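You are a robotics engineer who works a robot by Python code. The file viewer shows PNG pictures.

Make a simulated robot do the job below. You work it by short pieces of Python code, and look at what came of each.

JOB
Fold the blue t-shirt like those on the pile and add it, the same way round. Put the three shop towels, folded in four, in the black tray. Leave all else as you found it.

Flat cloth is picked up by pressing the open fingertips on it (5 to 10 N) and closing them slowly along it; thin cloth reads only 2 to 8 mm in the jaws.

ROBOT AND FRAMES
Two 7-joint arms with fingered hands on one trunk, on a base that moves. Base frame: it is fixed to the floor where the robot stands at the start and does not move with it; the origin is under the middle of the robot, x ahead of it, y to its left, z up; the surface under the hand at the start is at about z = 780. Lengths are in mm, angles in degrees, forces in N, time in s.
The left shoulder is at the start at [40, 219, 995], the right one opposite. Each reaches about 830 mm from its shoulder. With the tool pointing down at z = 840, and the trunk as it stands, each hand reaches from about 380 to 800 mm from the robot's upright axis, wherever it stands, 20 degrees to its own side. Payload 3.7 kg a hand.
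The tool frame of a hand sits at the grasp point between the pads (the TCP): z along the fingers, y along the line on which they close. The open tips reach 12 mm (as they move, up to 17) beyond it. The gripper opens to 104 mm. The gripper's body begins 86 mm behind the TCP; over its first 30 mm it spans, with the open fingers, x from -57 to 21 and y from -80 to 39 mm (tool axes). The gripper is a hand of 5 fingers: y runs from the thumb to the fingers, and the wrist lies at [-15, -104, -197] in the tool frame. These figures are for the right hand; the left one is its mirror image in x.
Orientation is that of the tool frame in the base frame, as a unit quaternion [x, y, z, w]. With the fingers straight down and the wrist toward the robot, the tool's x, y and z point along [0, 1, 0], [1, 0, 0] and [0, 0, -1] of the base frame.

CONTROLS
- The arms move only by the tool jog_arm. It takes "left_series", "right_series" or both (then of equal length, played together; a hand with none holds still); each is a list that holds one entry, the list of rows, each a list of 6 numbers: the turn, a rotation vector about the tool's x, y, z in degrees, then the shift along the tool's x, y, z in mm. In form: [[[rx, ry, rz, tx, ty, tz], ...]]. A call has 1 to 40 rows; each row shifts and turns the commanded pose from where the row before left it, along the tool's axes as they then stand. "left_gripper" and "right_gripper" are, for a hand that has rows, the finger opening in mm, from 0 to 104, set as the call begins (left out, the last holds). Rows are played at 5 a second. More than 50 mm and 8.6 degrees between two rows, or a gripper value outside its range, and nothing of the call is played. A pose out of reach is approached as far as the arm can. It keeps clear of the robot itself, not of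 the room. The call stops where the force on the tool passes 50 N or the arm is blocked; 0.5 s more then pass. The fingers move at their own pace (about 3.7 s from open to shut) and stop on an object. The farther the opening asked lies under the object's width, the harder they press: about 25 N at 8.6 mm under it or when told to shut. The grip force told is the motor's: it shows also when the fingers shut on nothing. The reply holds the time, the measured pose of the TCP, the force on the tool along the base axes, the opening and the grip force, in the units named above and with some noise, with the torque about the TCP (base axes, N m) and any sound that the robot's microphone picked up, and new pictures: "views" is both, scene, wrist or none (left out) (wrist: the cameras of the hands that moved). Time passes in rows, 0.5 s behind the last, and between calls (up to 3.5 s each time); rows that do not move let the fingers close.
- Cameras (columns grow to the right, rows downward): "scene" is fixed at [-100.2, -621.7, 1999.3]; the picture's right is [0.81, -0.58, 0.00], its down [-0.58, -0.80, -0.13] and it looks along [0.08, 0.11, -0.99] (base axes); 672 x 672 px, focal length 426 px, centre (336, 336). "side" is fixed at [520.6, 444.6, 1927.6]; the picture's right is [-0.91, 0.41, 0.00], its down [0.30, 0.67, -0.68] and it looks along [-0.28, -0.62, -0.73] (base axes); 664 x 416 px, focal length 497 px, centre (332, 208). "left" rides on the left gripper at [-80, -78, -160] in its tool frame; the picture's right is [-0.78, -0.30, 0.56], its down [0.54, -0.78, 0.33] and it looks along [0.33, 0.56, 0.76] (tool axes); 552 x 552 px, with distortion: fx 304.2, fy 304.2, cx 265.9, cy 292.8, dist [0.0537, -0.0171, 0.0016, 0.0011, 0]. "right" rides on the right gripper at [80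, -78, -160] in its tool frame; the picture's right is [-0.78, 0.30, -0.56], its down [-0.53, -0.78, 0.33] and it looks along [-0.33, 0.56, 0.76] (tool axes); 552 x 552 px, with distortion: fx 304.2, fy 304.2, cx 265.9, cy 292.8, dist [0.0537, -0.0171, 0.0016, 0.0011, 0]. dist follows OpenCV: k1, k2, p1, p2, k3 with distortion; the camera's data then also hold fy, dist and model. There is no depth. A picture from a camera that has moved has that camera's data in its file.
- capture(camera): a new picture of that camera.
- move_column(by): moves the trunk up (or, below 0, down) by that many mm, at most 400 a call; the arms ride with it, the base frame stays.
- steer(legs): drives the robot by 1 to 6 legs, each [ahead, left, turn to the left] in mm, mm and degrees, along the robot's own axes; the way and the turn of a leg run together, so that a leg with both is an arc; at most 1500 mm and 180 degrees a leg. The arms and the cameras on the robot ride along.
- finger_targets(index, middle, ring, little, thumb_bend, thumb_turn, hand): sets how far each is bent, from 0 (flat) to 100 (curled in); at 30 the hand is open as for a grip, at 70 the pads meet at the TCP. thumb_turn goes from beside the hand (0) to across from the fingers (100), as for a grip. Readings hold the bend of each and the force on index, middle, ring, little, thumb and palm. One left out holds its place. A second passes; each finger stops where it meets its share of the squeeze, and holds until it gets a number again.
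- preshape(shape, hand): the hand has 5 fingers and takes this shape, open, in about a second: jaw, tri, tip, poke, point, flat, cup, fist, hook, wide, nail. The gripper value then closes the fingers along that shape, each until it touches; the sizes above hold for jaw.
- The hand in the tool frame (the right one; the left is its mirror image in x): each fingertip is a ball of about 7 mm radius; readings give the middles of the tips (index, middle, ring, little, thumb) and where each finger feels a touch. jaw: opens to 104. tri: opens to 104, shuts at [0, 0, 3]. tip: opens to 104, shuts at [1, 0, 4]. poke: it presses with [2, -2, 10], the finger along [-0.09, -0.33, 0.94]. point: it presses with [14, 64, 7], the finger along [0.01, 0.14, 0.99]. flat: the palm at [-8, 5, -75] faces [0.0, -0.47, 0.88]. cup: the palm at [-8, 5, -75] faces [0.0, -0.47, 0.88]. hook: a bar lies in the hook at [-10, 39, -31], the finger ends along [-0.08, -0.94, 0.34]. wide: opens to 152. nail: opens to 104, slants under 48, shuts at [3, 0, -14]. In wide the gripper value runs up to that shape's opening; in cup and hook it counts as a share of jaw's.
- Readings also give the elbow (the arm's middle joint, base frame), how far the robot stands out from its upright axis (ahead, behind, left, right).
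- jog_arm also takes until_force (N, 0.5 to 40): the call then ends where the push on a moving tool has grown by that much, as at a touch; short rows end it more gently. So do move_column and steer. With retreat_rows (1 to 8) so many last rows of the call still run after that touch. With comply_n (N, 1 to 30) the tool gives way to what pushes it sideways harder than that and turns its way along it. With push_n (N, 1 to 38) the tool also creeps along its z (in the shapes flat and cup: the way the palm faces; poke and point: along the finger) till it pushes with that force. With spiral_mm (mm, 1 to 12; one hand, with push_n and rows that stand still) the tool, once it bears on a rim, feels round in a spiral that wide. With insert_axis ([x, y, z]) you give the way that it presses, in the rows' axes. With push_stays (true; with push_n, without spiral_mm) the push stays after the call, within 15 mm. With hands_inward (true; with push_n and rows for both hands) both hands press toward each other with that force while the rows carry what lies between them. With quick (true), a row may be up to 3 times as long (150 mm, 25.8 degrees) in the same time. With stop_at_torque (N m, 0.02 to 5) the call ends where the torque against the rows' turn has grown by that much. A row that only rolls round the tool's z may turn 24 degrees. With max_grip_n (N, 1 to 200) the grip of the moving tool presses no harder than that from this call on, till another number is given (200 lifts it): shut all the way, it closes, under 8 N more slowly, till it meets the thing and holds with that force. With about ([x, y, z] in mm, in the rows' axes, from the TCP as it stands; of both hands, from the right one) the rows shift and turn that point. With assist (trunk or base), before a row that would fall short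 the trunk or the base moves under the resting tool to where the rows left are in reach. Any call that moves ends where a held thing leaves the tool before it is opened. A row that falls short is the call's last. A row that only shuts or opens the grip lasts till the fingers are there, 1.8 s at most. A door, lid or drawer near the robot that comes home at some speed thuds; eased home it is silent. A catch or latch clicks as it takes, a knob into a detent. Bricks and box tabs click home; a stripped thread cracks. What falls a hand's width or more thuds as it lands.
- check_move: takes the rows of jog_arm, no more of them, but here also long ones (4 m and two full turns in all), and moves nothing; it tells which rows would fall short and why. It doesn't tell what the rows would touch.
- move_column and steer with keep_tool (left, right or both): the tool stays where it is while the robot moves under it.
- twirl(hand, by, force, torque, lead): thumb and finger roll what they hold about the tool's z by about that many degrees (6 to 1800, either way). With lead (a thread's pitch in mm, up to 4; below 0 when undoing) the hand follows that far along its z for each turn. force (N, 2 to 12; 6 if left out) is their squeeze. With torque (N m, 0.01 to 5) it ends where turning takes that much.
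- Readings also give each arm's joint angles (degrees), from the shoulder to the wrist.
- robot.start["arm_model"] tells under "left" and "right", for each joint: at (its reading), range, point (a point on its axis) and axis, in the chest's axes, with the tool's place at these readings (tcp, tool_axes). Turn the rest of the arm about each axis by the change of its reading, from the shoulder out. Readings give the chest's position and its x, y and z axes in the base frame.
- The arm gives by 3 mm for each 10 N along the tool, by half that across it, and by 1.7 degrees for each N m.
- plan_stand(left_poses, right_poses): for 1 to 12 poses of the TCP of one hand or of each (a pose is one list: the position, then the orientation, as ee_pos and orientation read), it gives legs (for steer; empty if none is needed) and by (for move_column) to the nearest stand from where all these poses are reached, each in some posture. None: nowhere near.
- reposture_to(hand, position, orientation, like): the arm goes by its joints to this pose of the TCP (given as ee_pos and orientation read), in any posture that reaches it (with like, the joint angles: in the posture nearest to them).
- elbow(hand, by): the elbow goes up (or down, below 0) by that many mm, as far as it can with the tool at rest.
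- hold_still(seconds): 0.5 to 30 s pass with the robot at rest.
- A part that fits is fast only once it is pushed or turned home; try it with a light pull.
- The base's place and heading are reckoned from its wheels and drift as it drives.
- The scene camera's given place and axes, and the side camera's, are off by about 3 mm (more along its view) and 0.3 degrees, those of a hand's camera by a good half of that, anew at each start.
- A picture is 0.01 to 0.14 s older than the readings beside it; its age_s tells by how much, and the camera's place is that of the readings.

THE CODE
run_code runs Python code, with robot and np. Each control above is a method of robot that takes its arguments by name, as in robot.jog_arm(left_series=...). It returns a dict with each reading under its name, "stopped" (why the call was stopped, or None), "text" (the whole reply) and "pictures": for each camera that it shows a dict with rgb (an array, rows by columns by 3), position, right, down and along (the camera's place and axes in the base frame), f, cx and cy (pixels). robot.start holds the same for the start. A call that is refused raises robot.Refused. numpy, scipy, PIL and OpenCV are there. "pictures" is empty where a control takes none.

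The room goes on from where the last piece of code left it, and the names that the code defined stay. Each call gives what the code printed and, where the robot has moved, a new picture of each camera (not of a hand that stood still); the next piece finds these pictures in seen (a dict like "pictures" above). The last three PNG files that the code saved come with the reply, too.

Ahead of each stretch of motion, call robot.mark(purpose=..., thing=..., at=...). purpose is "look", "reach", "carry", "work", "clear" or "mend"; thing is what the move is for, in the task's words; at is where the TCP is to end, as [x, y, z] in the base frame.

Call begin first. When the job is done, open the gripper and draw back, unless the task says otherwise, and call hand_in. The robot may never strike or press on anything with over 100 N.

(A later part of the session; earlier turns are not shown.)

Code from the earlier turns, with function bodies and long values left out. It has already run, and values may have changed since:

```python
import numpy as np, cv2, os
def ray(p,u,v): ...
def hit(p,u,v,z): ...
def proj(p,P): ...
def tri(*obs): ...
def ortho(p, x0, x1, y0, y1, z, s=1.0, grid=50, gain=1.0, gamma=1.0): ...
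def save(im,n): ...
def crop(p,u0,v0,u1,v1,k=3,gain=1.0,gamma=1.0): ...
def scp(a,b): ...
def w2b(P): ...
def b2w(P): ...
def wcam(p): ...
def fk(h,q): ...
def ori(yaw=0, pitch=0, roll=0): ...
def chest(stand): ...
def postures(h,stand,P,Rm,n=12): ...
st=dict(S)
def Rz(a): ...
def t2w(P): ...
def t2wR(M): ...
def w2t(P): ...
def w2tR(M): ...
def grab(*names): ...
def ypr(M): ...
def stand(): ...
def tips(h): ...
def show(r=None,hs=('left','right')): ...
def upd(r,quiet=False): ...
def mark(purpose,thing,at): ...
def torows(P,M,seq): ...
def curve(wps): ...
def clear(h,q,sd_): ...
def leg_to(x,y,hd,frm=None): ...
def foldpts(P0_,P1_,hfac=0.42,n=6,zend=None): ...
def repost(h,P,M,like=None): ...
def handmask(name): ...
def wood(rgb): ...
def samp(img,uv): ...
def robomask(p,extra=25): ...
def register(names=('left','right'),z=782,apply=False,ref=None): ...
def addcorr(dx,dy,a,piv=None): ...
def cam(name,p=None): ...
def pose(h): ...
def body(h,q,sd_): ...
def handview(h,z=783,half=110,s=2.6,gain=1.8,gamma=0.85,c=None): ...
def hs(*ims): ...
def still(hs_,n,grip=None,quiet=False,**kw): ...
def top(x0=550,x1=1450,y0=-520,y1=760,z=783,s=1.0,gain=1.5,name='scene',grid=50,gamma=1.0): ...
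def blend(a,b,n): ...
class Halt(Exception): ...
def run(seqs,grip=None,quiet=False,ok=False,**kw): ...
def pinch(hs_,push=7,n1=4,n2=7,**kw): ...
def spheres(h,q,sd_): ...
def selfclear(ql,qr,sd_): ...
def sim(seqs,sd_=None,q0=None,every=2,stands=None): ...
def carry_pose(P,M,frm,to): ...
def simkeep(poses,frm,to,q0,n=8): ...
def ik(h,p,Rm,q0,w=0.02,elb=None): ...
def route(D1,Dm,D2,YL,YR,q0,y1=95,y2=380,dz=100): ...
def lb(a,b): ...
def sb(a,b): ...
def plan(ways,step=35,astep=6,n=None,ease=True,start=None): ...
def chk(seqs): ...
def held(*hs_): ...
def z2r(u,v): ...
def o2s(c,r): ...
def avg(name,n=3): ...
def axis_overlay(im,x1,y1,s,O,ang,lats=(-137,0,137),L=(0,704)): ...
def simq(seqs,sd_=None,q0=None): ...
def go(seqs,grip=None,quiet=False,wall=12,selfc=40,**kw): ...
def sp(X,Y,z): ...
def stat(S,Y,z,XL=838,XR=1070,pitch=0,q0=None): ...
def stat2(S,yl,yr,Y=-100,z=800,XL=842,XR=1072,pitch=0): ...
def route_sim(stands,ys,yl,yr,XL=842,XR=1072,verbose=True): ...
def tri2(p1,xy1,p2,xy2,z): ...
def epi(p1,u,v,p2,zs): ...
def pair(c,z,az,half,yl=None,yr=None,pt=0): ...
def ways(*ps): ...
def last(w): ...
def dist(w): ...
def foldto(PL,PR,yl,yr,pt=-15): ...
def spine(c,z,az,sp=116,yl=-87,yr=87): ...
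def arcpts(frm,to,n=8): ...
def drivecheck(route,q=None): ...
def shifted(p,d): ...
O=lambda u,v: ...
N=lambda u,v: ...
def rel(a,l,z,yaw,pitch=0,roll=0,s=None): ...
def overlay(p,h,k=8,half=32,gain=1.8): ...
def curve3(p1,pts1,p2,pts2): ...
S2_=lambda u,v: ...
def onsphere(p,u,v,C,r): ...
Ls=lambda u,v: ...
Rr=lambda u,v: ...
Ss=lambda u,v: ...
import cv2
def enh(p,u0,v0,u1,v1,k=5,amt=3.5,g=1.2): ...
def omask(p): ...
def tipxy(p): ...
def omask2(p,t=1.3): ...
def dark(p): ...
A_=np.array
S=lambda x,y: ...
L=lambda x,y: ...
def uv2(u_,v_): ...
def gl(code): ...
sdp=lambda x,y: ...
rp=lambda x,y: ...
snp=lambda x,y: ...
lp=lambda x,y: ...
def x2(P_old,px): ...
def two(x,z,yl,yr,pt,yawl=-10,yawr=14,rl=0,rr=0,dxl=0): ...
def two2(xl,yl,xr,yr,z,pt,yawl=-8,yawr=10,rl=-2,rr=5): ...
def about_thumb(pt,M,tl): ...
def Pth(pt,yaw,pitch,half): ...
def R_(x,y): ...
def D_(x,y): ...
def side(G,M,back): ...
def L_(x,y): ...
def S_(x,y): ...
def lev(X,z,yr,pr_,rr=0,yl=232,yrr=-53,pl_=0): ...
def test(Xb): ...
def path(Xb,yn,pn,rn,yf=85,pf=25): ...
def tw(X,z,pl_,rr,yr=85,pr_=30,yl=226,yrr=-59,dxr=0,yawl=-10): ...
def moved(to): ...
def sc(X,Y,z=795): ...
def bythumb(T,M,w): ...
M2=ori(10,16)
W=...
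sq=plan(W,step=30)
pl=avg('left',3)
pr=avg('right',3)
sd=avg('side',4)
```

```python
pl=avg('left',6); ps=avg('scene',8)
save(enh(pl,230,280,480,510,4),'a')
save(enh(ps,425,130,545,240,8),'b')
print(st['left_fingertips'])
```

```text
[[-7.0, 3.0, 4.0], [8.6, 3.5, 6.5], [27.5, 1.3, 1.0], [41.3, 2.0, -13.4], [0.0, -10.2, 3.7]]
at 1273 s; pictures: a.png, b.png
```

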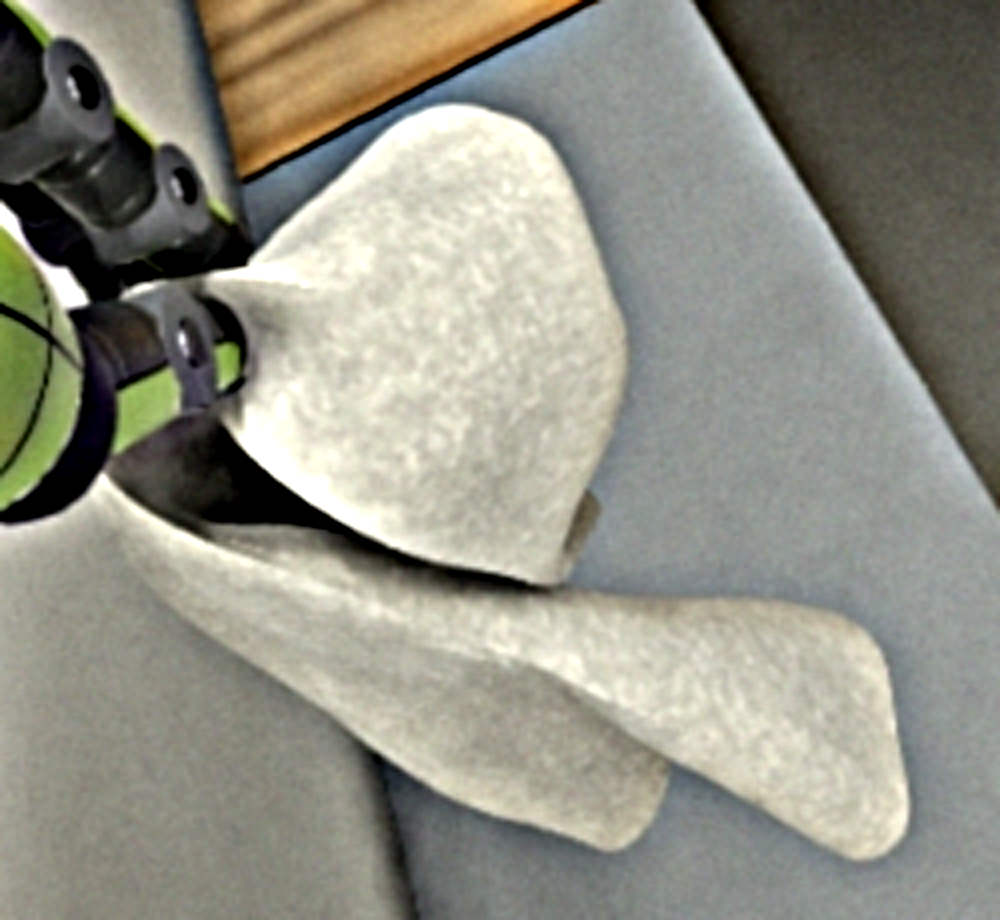

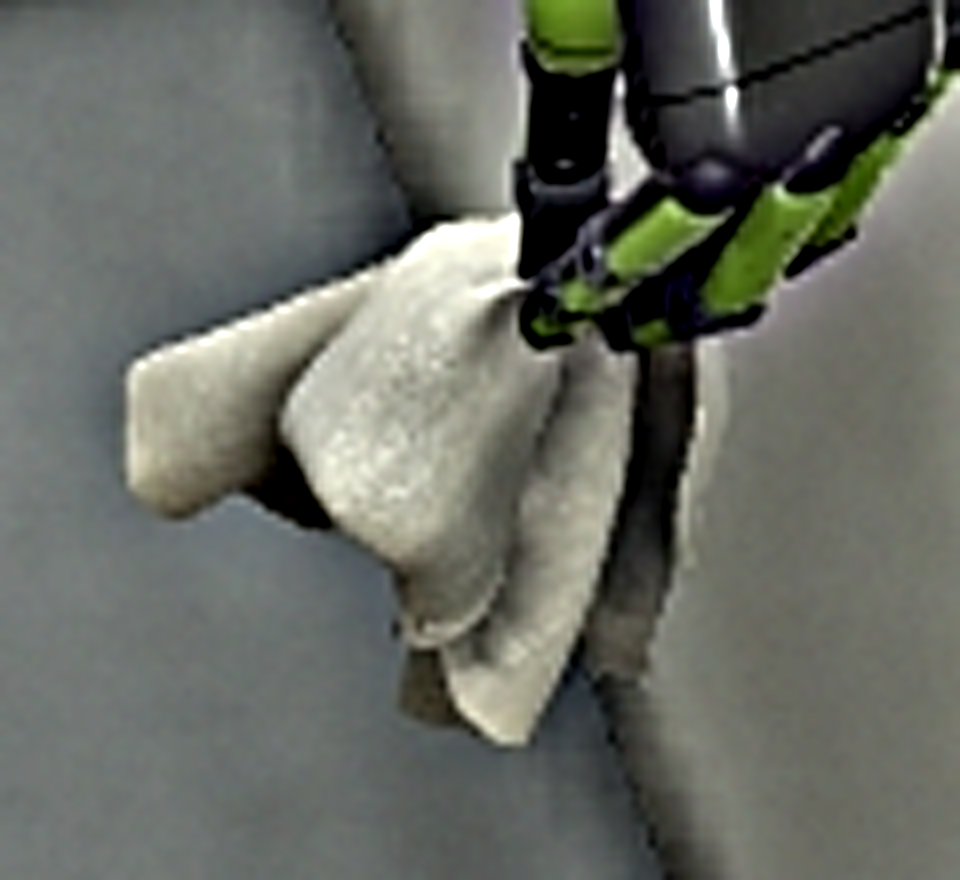

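```python
W={'right':[(A_([520,330,965.]),ori(100,0,25)),(A_([440,420,1010.]),ori(62,0,66))]}
sq=plan(W,step=30,astep=6.5); print(len(sq['right']))
mark('reach','white shop towel',[340,490,980])
go(sq,selfc=20,grip={'right':32})
pr=avg('right',5); pl=avg('left',4); ps=avg('scene',6)
save(enh(pr,0,0,552,552,2),'a')
```

```text
18
sim right 18 rows (213, 'palm-table', 0) ikerr 0.0 q [69, 42, -80, 79, 138, -28, 7] elb [ 520.  -47. 1118.]
   self (261, 'Lelb-chest', 0)
t 1277.6 stand [  27.    11.4   49.7 1201.7] out [650.0, 310.0, 460.0, 490.0] 
left [ 307.   510.8 1245.4] ypr [ 5.3  7.7 -0.2] F [0.3 0.3 0.2] w 0.0 g 25.0 ff [0.1, 0.0, 0.1, 0.0, 0.1, 0.0] elb [ -94.  479. 1313.] q [114, 37, -85, 80, 105, -67, 3]
right [ 440.8  419.8 1010.9] ypr [61.8 -0.4 66. ] F [ 0.1 -0.8 -0.7] w 31.8 g 0.0 ff [0.0, 0.0, 0.1, 0.0, 0.0, 0.0] elb [ 521.  -49. 1124.] q [71, 42, -82, 79, 140, -27, 6]
at 1278 s; pictures: scene, right, side, a.png
```

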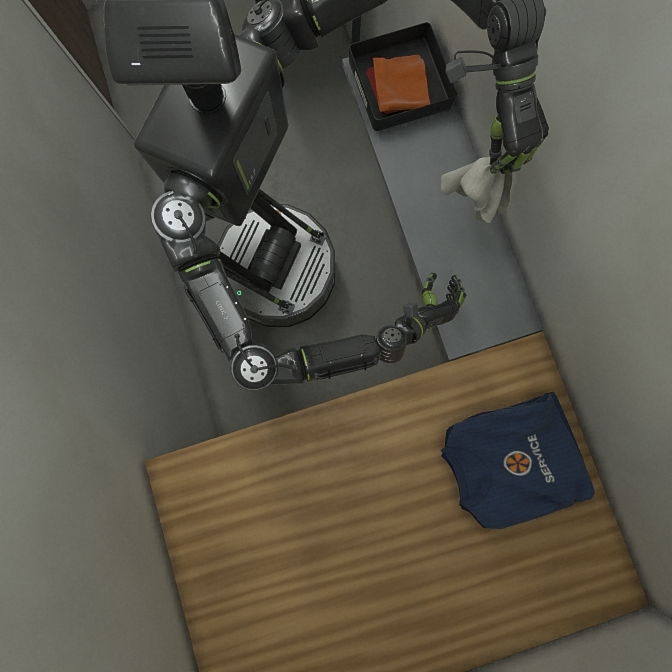

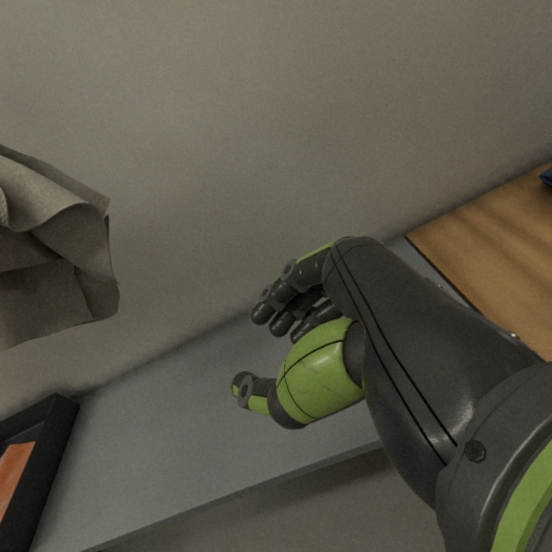

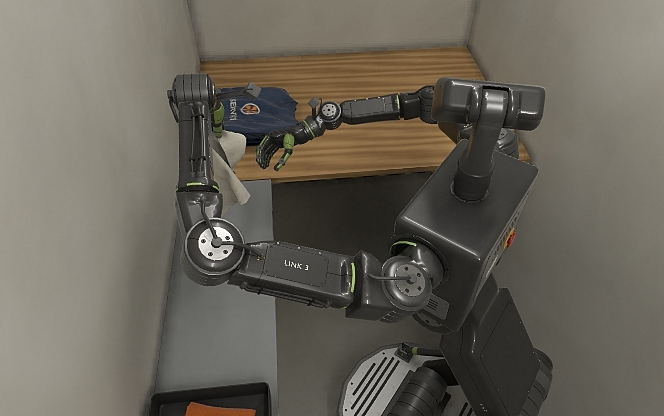

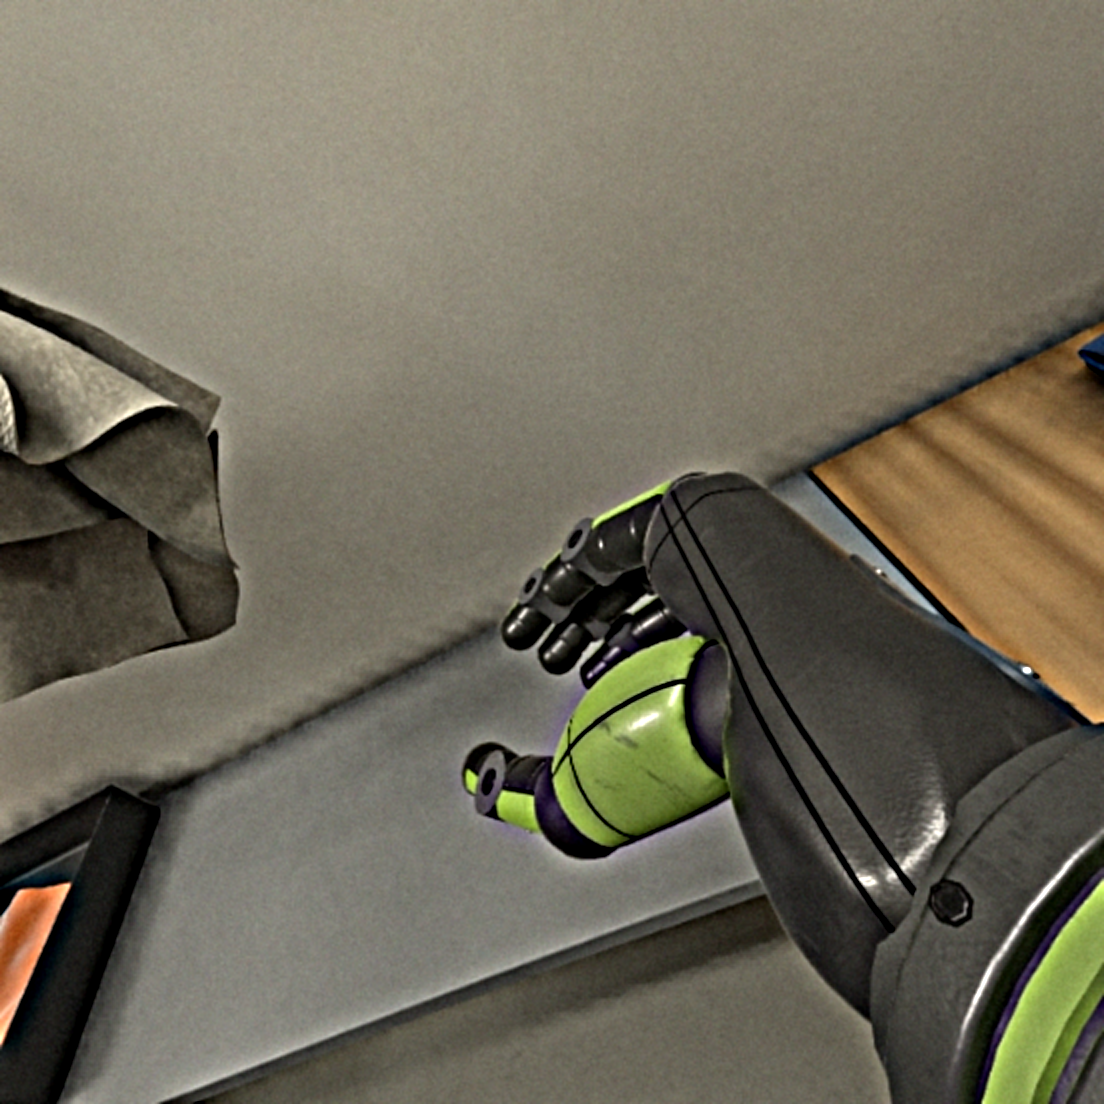

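```python
def vview(p,c,az,w=300,z0=850,z1=1280,s=2.0,gain=1.4,grid=50):
    # vertical plane through c, seen along azimuth az; picture right = az-90
    r=A_([np.sin(np.radians(az)),-np.cos(np.radians(az)),0]);H=int((z1-z0)*s);Wd=int(w*s)
    a=(np.arange(Wd)+.5)/s-w/2; zs=z1-(np.arange(H)+.5)/s
    Z,Aa=np.meshgrid(zs,a,indexing='ij')
    P=A_([c[0],c[1],0.])+Aa[...,None]*r; P[...,2]=Z
    uv=proj(p,P).astype(np.float32)
    im=cv2.remap(np.ascontiguousarray(p['rgb']),uv[...,0],uv[...,1],cv2.INTER_CUBIC)
    im=np.clip(im*gain,0,255).astype(np.uint8);ov=im.copy()
    for z in range(int(np.ceil(z0/grid))*grid,z1,grid): cv2.line(ov,(0,int((z1-z)*s)),(Wd,int((z1-z)*s)),(255,255,255),1)
    for x in range(-(w//2//grid)*grid,w//2+1,grid): cv2.line(ov,(int((x+w/2)*s),0),(int((x+w/2)*s),H),(255,255,255),1)
    im=cv2.addWeighted(ov,.2,im,.8,0)
    for z in range(int(np.ceil(z0/grid))*grid,z1,grid): cv2.putText(im,str(z),(2,int((z1-z)*s)-2),0,.4,(255,255,0),1,cv2.LINE_AA)
    for x in range(-(w//2//grid)*grid,w//2+1,grid): cv2.putText(im,str(x),(int((x+w/2)*s)+1,11),0,.4,(0,255,255),1,cv2.LINE_AA)
    return im
c=pose('left')[0]; d=c-pr['position']; az=np.degrees(np.arctan2(d[1],d[0])); print(az,pr['position'])
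save(vview(pr,c,az,300,900,1280,2.5,1.6),'a')
```

```text
133.09213243111287 [ 505.56895303  298.45345425 1150.1       ]
at 1278 s; pictures: a.png
```

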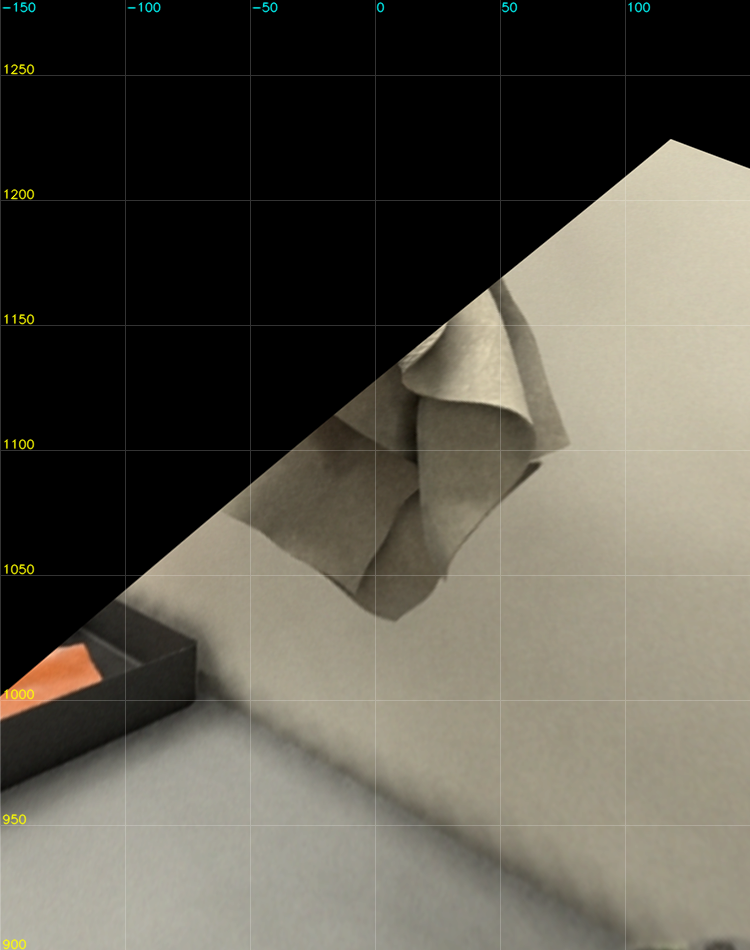

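```python
save(enh(pr,0,130,150,360,5),'a')
for nm,s_,r_ in [('front lobe',(488.8,222.5),(89,203.5)),('far lobe',(503,214.4),(110,200)),('dark corner',(477.5,220),(118.5,286)),('dark corner b',(477.5,220),(117.5,311))]:
    print(nm,tri((ps,*s_),(pr,*r_)))
sd=avg('side',6)
print('left lobe',tri((ps,446,194.4),(pl,230+895/4,280+640/4)),tri((ps,441.5,177),(pl,230+865/4,280+858/4)))
print('left lobe side',tri((sd,130+485/4,130+260/4),(pl,230+890/4,280+650/4)),tri((sd,130+450/4,130+298/4),(pl,230+865/4,280+858/4)))
```

```text
front lobe (array([ 374.2,  522.7, 1114.7]), [2.6, 2.6])
far lobe (array([ 363.3,  566.4, 1101. ]), [1.5, 1.5])
dark corner (array([ 338.5,  526.6, 1050.4]), [8.4, 8.4])
dark corner b (array([ 328.1,  526.3, 1034.8]), [17.6, 17.6])
left lobe (array([ 266.1,  465.6, 1070.6]), [10.4, 10.4]) (array([ 226.9,  480.4, 1068.8]), [0.1, 0.1])
left lobe side (array([ 256.8,  457.1, 1088.9]), [0.8, 0.8]) (array([ 226.3,  477.2, 1090.5]), [0.6, 0.6])
at 1278 s; pictures: a.png
```

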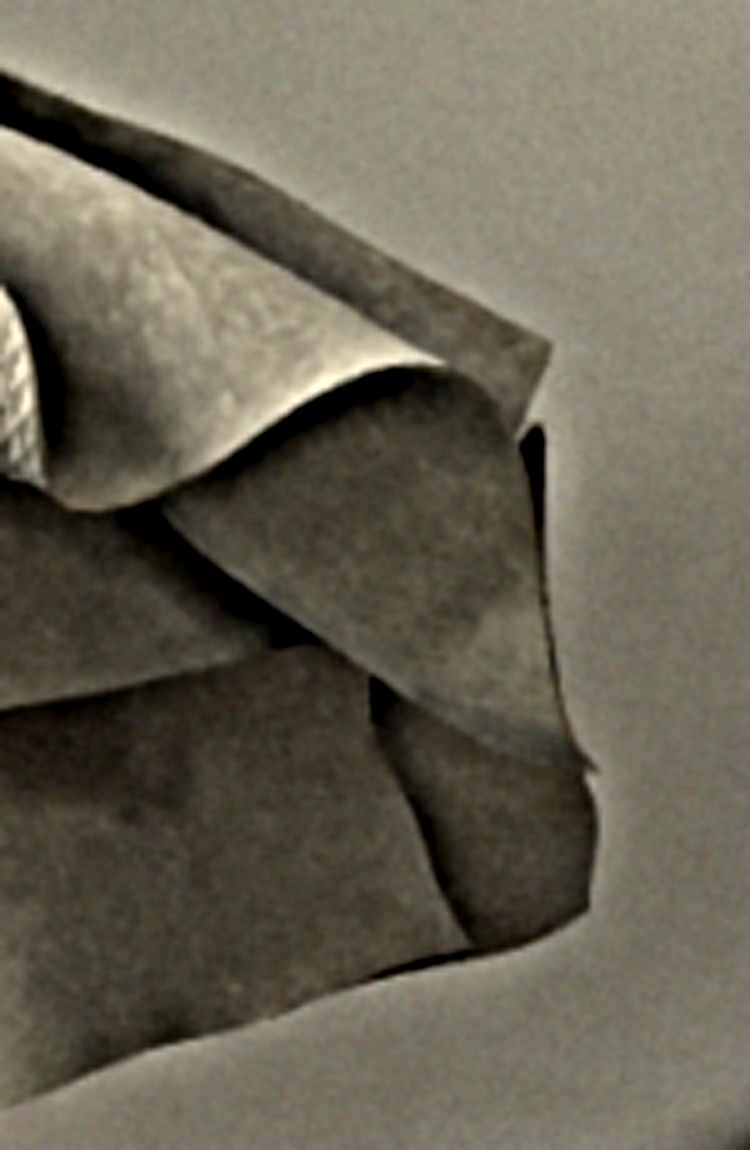

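```python
B,e=tri((ps,475,218),(pr,597/5,130+772/5)); print(B,e)
B2_,e=tri((ps,475,218),(pr,590/5,130+905/5)); print(B2_,e)
# epipolar lines of right-camera edge points in the scene picture
im=enh(ps,425,130,545,240,8).copy()
for (a,b),col in [((597,772),(255,0,0)),((590,905),(0,255,0)),((550,600),(255,255,0)),((515,440),(0,255,255)),((375,680),(255,0,255)),((165,510),(0,0,255))]:
    o,d=ray(pr,a/5,130+b/5)
    for t in range(220,380,10):
        uv=proj(ps,o+d*t); cv2.circle(im,(int((uv[0]-425+.5)*8),int((uv[1]-130+.5)*8)),4 if t%50==0 else 2,col,-1)
save(im,'a')
print([ (j['range']) for j in robot.start['arm_model']['right']['joints']] if 'joints' in robot.start['arm_model']['right'] else robot.start['arm_model']['right'].keys())
```

```text
[ 335.3  525.9 1050. ] [3.9, 3.9]
[ 323.5  526.2 1032.5] [13.9, 13.9]
dict_keys(['at', 'range', 'point', 'axis', 'slides', 'tcp', 'tool_axes'])
at 1278 s; pictures: a.png
```

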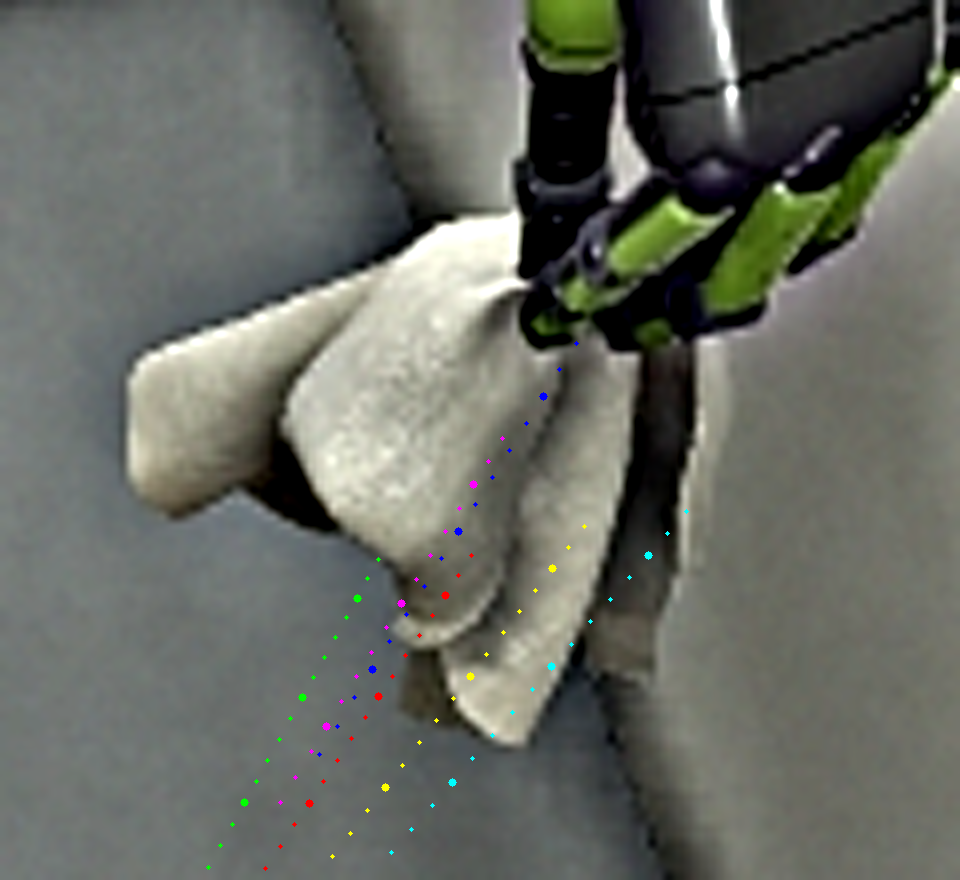

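```python
print(robot.start['arm_model']['right']['range'])
for yaw,roll in [(85,85),(85,100),(70,100),(100,90),(60,105),(85,110)]:
    M=ori(yaw,0,roll); G=A_([335,526,1068.])
    W={'right':[side(G,M,90),side(G,M,0)]}
    q,t,c,s_,e=simq(plan(W)); print(yaw,roll,t)
```

```text
[[-66.0, 170.0], [-23.0, 147.0], [-147.0, 147.0], [2.0, 144.0], [-164.0, 164.0], [-115.0, 115.0], [-172.0, 172.0]]
85 85 sim right 10 rows (151, 'if-Lwall', 9) ikerr 25.7 q [71, 1, -55, 24, 139, -69, -7] elb [ 404.  141. 1108.]
   self (167, 'Lif-Rcam', 9)

85 100 sim right 12 rows (152, 'lf-Lwall', 11) ikerr 37.1 q [70, -7, -41, 8, 139, -78, -10] elb [ 373.  162. 1107.]
   self (171, 'Relb-chest', 11)

70 100 sim right 11 rows (160, 'lf-Lwall', 10) ikerr 0.0 q [53, 8, -46, 54, 138, -44, 1] elb [ 411.   79. 1023.]
   self (154, 'Relb-chest', 10)

100 90 sim right 13 rows (173, 'if-Lwall', 12) ikerr 88.7 q [75, -6, -52, 8, 139, -86, -10] elb [ 377.  167. 1131.]
   self (170, 'Lif-Rcam', 12)

60 105 sim right 12 rows (165, 'lf-Lwall', 11) ikerr 0.0 q [45, 9, -43, 65, 138, -30, 0] elb [397.  55. 989.]
   self (139, 'Relb-chest', 11)

85 110 sim right 14 rows (151, 'wr-shelf', 10) ikerr 42.6 q [66, -8, -34, 8, 139, -79, -9] elb [ 365.  160. 1092.]
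   self (164, 'Relb-chest', 13)
at 1278 s; pictures: none, as the robot has not moved
```

```python
PR0=pr
M=ori(62,0,96); G=A_([335,526,1066.])
W={'right':[side(G,M,80)]}
sq=plan(W,step=16,astep=4.5); print(len(sq['right']),W['right'][0][0])
mark('reach','white shop towel',G)
go(sq,selfc=20)
pr=avg('right',5); PR1=pr
save(enh(pr,0,120,330,450,3),'a')
d=c-pr['position'] if 0 else pose('left')[0]-pr['position']; az=np.degrees(np.arctan2(d[1],d[0])); print(az,pr['position'])
save(vview(pr,pose('left')[0],az,300,950,1280,2.5,1.6),'b')
```

```text
9 [ 405.24885708  488.64802012 1057.63772294]
sim right 9 rows (203, 'palm-shelf', 8) ikerr 0.0 q [50, 20, -46, 63, 138, -38, 3] elb [ 446.   25. 1019.]
   self (176, 'Relb-chest', 8)
t 1279.8 stand [  27.    11.4   49.7 1202. ] out [680.0, 310.0, 460.0, 400.0] 
left [ 306.4  511.  1245.5] ypr [ 5.3  7.9 -0.2] F [-0.4  0.6  0. ] w 0.0 g 25.2 ff [0.1, 0.0, 0.0, 0.1, 0.1, 0.1] elb [ -94.  479. 1314.] q [114, 37, -85, 80, 105, -67, 3]
right [ 404.6  490.  1057.5] ypr [-118.8  179.4   84. ] F [-0.2 -0.9 -1.3] w 31.8 g 0.1 ff [0.0, 0.1, 0.1, 0.0, 0.0, 0.0] elb [ 449.   21. 1023.] q [51, 20, -48, 64, 141, -37, 2]
141.16185412665342 [ 516.07961992  342.15889878 1121.5       ]
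at 1280 s; pictures: scene, right, side, a.png, b.png
```

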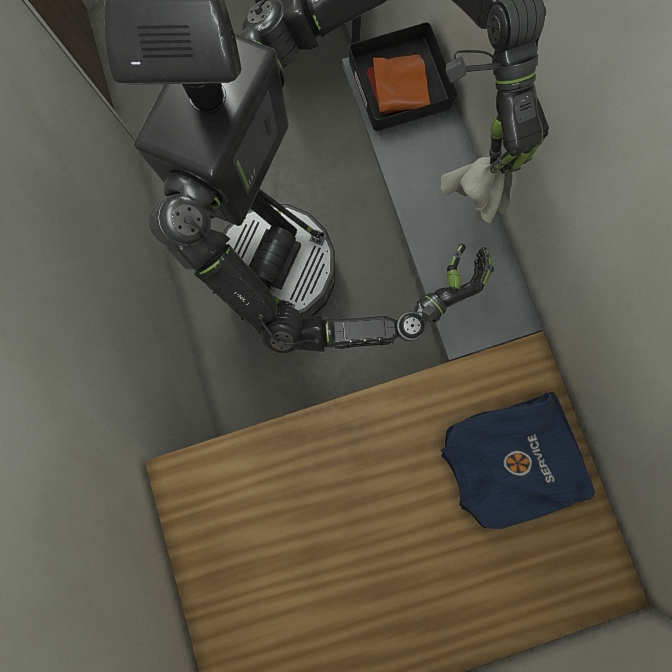

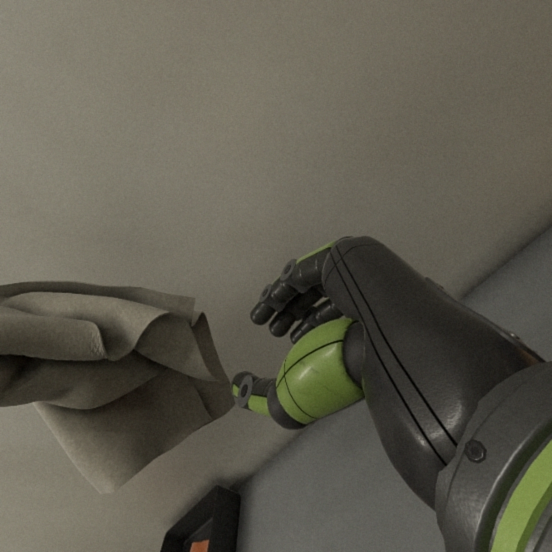

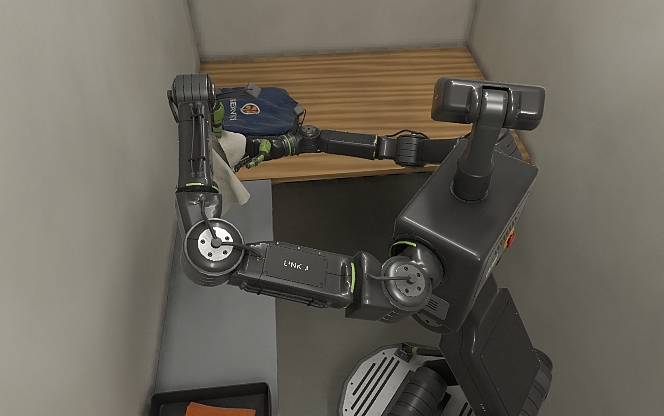

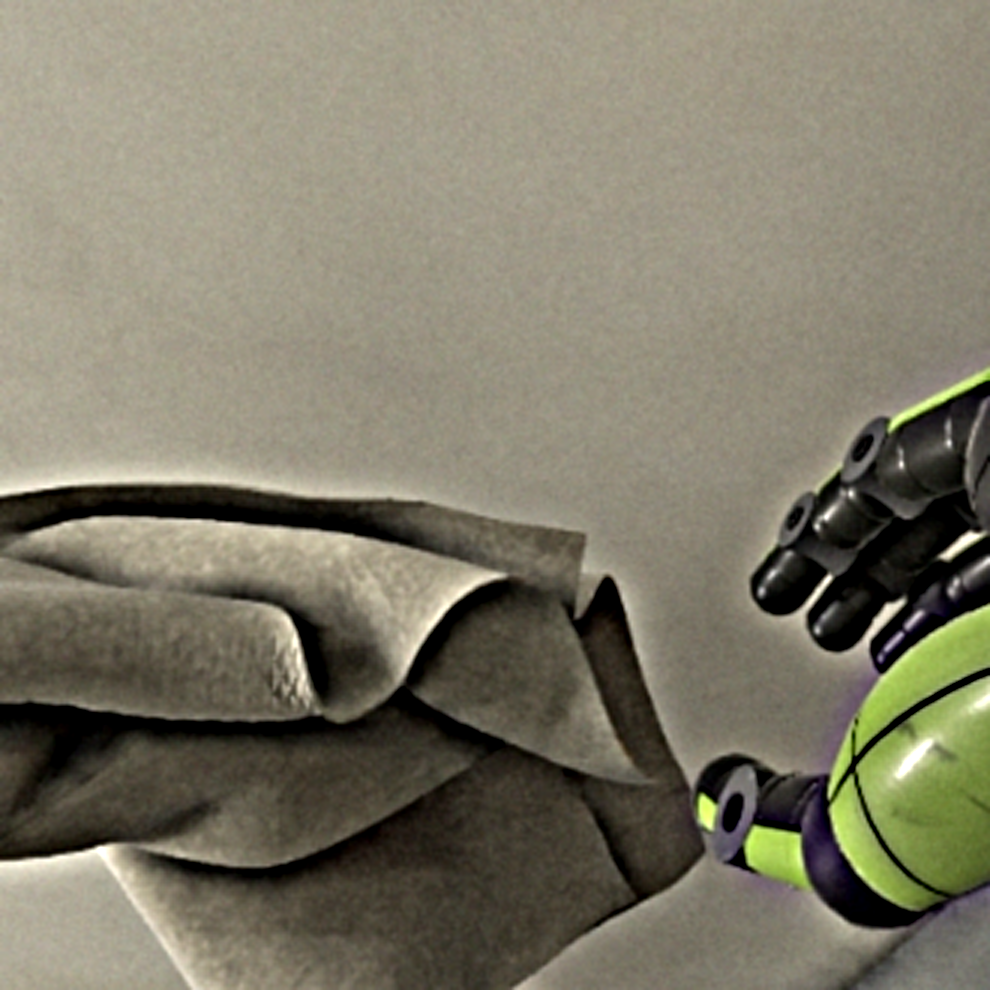

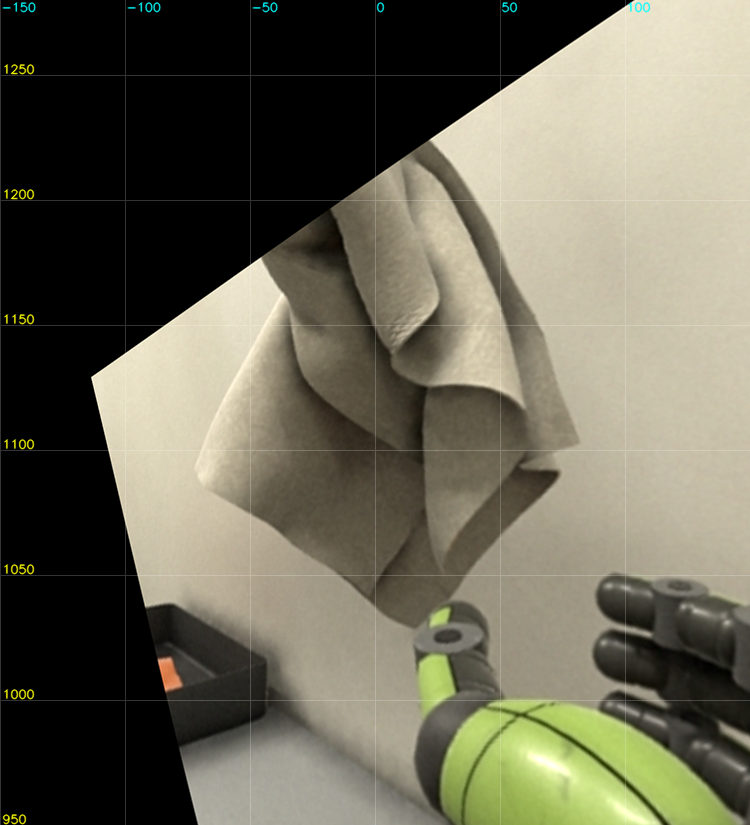

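```python
print('B',tri((PR0,597/5,130+772/5),(PR1,652/3,120+780/3)))
print('far lobe',tri((PR0,552/5,130+345/5),(PR1,586/3,120+534/3)))
print('dark tip',tri((PR0,538/5,130+422/5),(PR1,606/3,120+575/3)))
print('front lobe',tri((PR0,445/5,130+365/5),(PR1,508/3,120+578/3)))
save(np.hstack([enh(PR0,10,170,150,330,6),enh(PR1,110,280,250,440,6)]),'a')
```

```text
B (array([ 343.1,  511.1, 1057.3]), [1.9, 1.9])
far lobe (array([ 364.9,  563.3, 1102.6]), [0.9, 0.9])
dark tip (array([ 336. ,  590.8, 1087.8]), [0.6, 0.6])
front lobe (array([ 375.1,  517.3, 1116. ]), [0.6, 0.6])
at 1280 s; pictures: a.png
```

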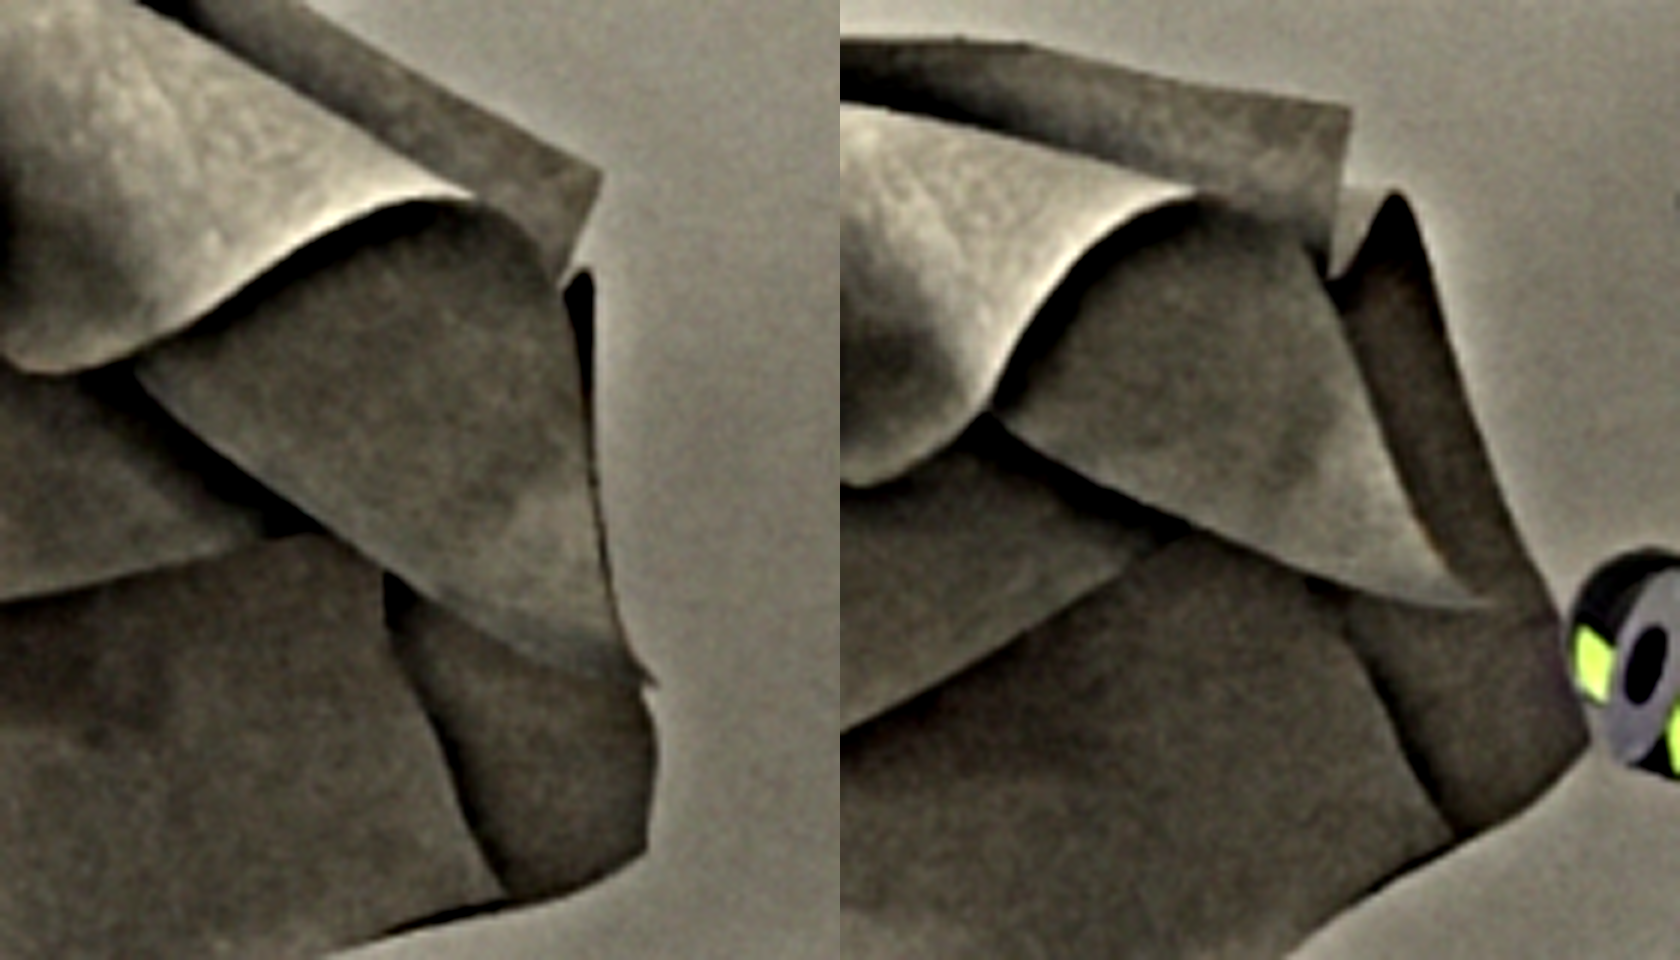

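```python
f0=lambda a,b:(10+(a+.5)/6-.5,170+(b+.5)/6-.5); f1=lambda a,b:(110+(a-840+.5)/6-.5,280+(b+.5)/6-.5)
print('B',tri((PR0,*f0(660,688)),(PR1,*f1(1497,603))))
r1=[f1(*p) for p in [(1490,600),(1440,555),(1400,480),(1365,385),(1330,290),(1290,228),(1220,200)]]
r0=[f0(*p) for p in [(660,688),(622,645),(600,560),(590,450),(575,340),(555,275),(520,220),(470,198),(420,198)]]
for P,e in curve3(PR1,r1,PR0,r0): print('right',P,e)
l1=[f1(*p) for p in [(1450,608),(1380,598),(1300,575),(1190,528),(1080,472),(1000,418)]]
l0=[f0(*p) for p in [(660,688),(590,680),(520,655),(440,605),(330,530),(230,462),(140,380)]]
for P,e in curve3(PR1,l1,PR0,l0): print('left',P,e)
n1=[f1(*p) for p in [(1150,205),(1075,265),(1025,345),(985,410),(930,460),(870,485)]]
n0=[f0(*p) for p in [(470,195),(410,198),(340,228),(260,280),(190,330),(120,362),(60,374),(10,358)]]
for P,e in curve3(PR1,n1,PR0,n0): print('near',P,e)
```

```text
B (array([ 339.2,  516. , 1054.7]), [1.5, 1.5])
right [ 335.1  521.2 1055.4] 0.0
right [ 343.8  515.8 1066.7] 0.0
right [ 352.2  515.7 1077.1] 0.0
right [ 360.2  519.4 1087.2] 0.0
right [ 365.4  526.1 1096.7] 0.0
right [ 367.8  530.2 1104.7] 0.0
right [ 368.2  528.1 1113.8] 0.0
left [ 311.7  539.4 1052.7] 0.0
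left [ 311.9  535.1 1063.6] 0.0
left [ 314.9  529.8 1076.7] 0.0
left [ 312.8  530.8 1093.1] 0.2
left [ 310.2  533.9 1109.8] 0.2
left [ 322.8  522.4 1121. ] 5.0
near [ 387.3  497.3 1120.2] 1.8
near [ 385.4  487.3 1124. ] 0.0
near [ 367.4  493.  1124.3] 0.0
near [ 357.4  492.2 1124.4] 0.0
near [ 359.6  481.2 1126.3] 0.0
near [ 376.9  460.7 1128.8] 0.0
at 1280 s; pictures: none, as the robot has not moved
```

```python
M=ori(66,0,105); G=A_([333,519,1078.])
W={'right':[side(G,M,48),side(G,M,0)]}
sq=plan(W,step=11,astep=3.5); print(len(sq['right']))
mark('reach','white shop towel',G)
go(sq,selfc=20,grip={'right':26})
pr=avg('right',5); PR2=pr
save(enh(pr,130,220,380,470,4),'a')
print(tips('right').round())
```

```text
10
sim right 10 rows (168, 'lf-Lwall', 9) ikerr 0.0 q [48, 9, -43, 62, 138, -37, 2] elb [ 404.   62. 1001.]
   self (145, 'Relb-chest', 9)
t 1282.3 stand [  27.    11.4   49.7 1201.8] out [660.0, 310.0, 460.0, 340.0] 
left [ 305.9  511.3 1245.4] ypr [ 5.3  7.7 -0.3] F [-0.3  0.5  0.2] w 0.0 g 25.4 ff [0.1, 0.0, 0.1, 0.1, 0.0, 0.0] elb [ -94.  479. 1313.] q [114, 37, -85, 80, 105, -67, 3]
right [ 332.9  518.5 1078.1] ypr [-113.7 -179.7   75.1] F [ 0.2 -1.3 -0.8] w 26.3 g 0.1 ff [0.1, 0.0, 0.1, 0.0, 0.1, 0.0] elb [ 404.   58. 1001.] q [48, 10, -43, 63, 138, -37, 3]
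[[ 339.  538. 1085.]
 [ 336.  540. 1069.]
 [ 334.  540. 1051.]
 [ 344.  539. 1033.]
 [ 322.  501. 1080.]]
at 1282 s; pictures: scene, right, side, a.png
```

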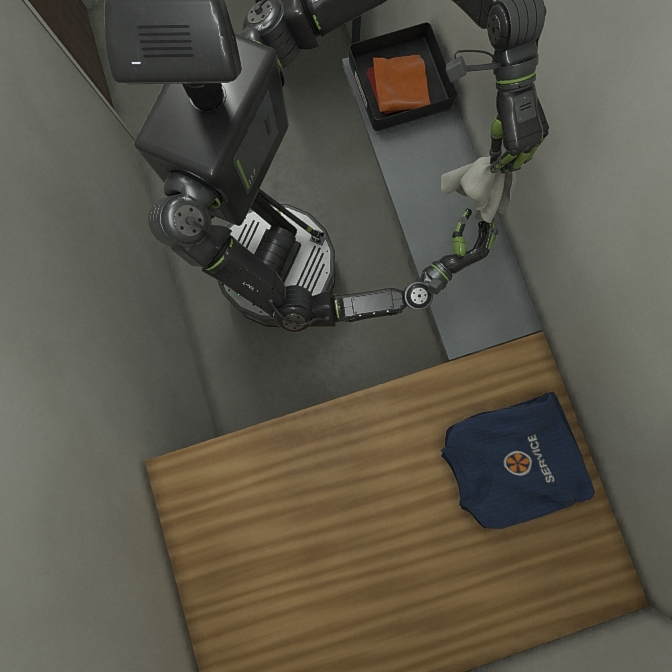

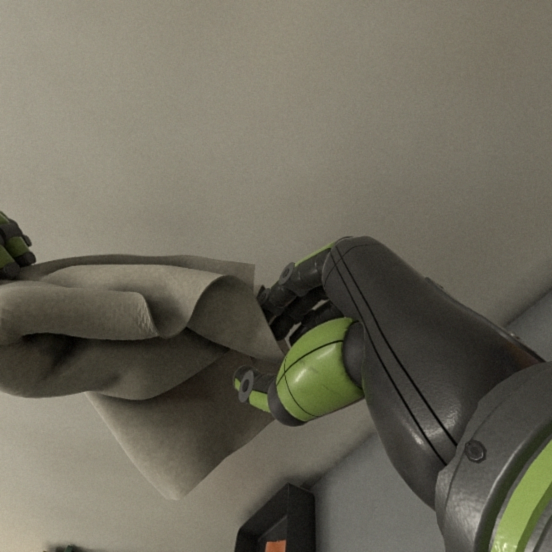

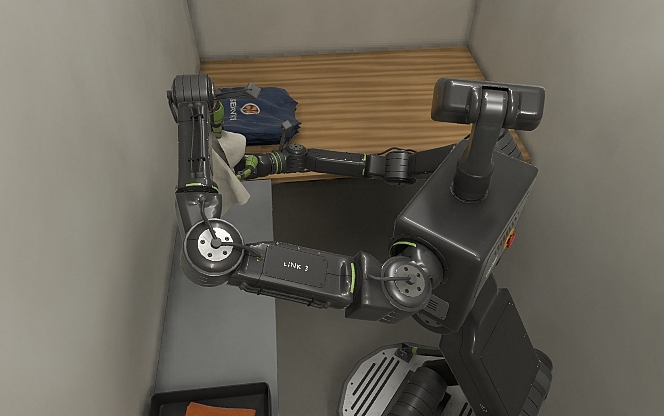

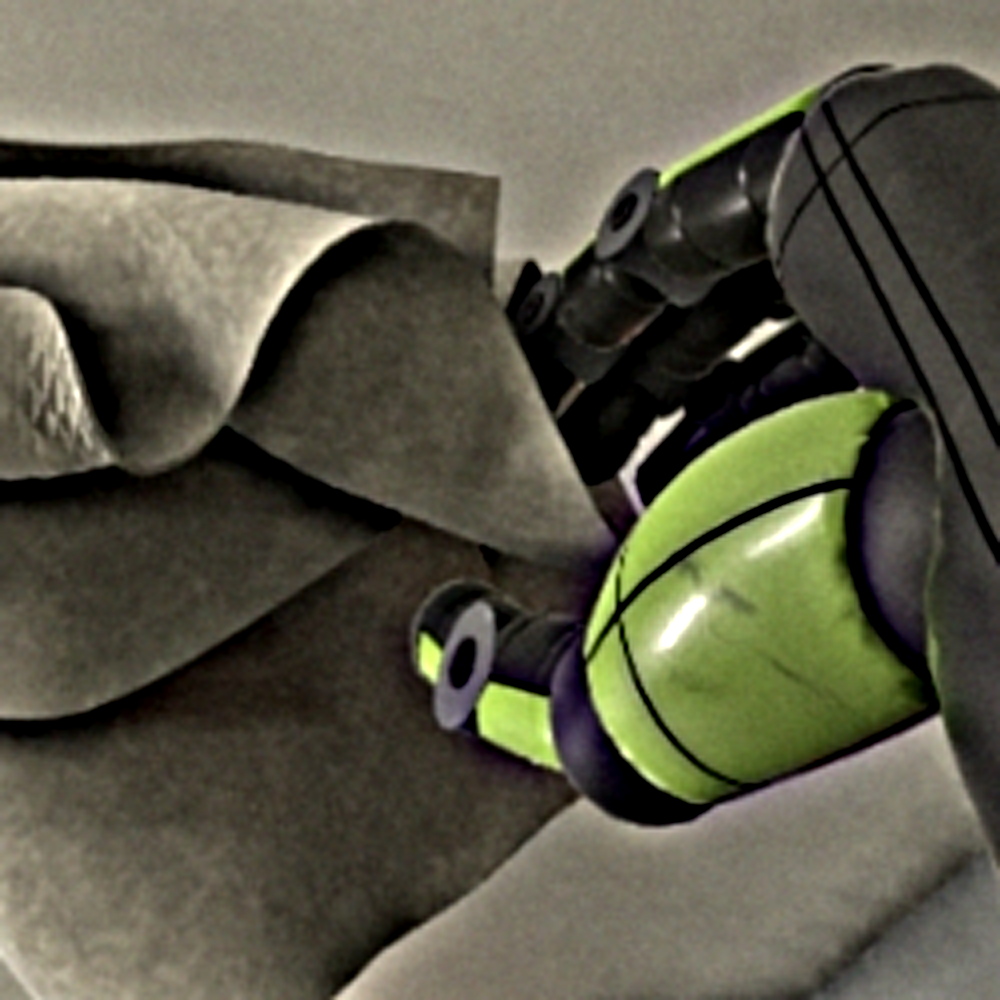

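```python
f2=lambda a,b:(130+(a+.5)/4-.5,220+(b+.5)/4-.5)
r2=[f2(*p) for p in [(605,530),(580,470),(550,405),(520,340),(490,280),(450,240)]]
P_,M_=pose('right')
for P,e in curve3(PR2,r2,PR0,r0): print('right',P,e,(M_.T@(P-P_)).round(1))
l2=[f2(*p) for p in [(570,568),(500,552),(420,520),(330,480),(240,428)]]
for P,e in curve3(PR2,l2,PR0,l0): print('left',P,e,(M_.T@(P-P_)).round(1))
```

```text
right [ 359.8  494.1 1074.8] 0.2 [  5.7 -11.3 -34.2]
right [ 357.9  505.3 1078.8] 0.2 [  7.9  -1.9 -27.1]
right [ 365.7  505.6 1087.3] 0.0 [ 18.    1.5 -31.6]
right [ 372.   507.2 1094.9] 0.2 [ 26.6   5.5 -34.6]
right [ 374.7  513.1 1101.6] 0.0 [ 33.1  12.  -32.9]
right [ 383.3  503.8 1109.2] 0.0 [ 43.5   7.  -42.2]
left [ 306.8  541.5 1060. ] 0.0 [-26.   10.4  27.4]
left [ 316.8  527.5 1076.5] 0.0 [-6.3  1.7 17.4]
left [ 314.2  529.3 1090.9] 0.0 [ 6.8  2.2 24.1]
left [ 310.9  532.6 1107.5] 0.0 [21.7  3.9 32.6]
left [ 338.6  503.5 1122.6] 4.0 [ 45.9 -11.5   0.6]
at 1282 s; pictures: none, as the robot has not moved
```

```python
still(['right'],7,{'right':0})
print(st['right_fingertips'])
pr=avg('right',4)
save(enh(pr,130,220,380,470,4),'a')
```

```text
t 1285.9 stand [  27.    11.4   49.7 1201.8] out [650.0, 310.0, 460.0, 340.0] 
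left [ 306.   511.3 1245.4] ypr [ 5.3  7.7 -0.3] F [-0.1  0.5  0. ] w 0.0 g 24.6 ff [0.0, 0.0, 0.1, 0.0, 0.0, 0.0] elb [ -94.  479. 1313.] q [114, 37, -85, 80, 105, -67, 3]
right [ 334.5  517.3 1077.3] ypr [-113.6 -179.4   75.1] F [ 0.2 -0.9 -0.8] w 0.0 g 24.9 ff [0.0, 0.0, 0.0, 0.1, 0.1, 0.0] elb [ 405.   57. 1000.] q [47, 10, -43, 63, 138, -37, 3]
[[6.8, 2.9, 3.7], [-6.6, -0.2, 4.6], [-26.8, -0.4, 0.5], [-43.0, 2.1, -11.7], [-0.2, -8.9, 4.3]]
at 1286 s; pictures: scene, right, side, a.png
```

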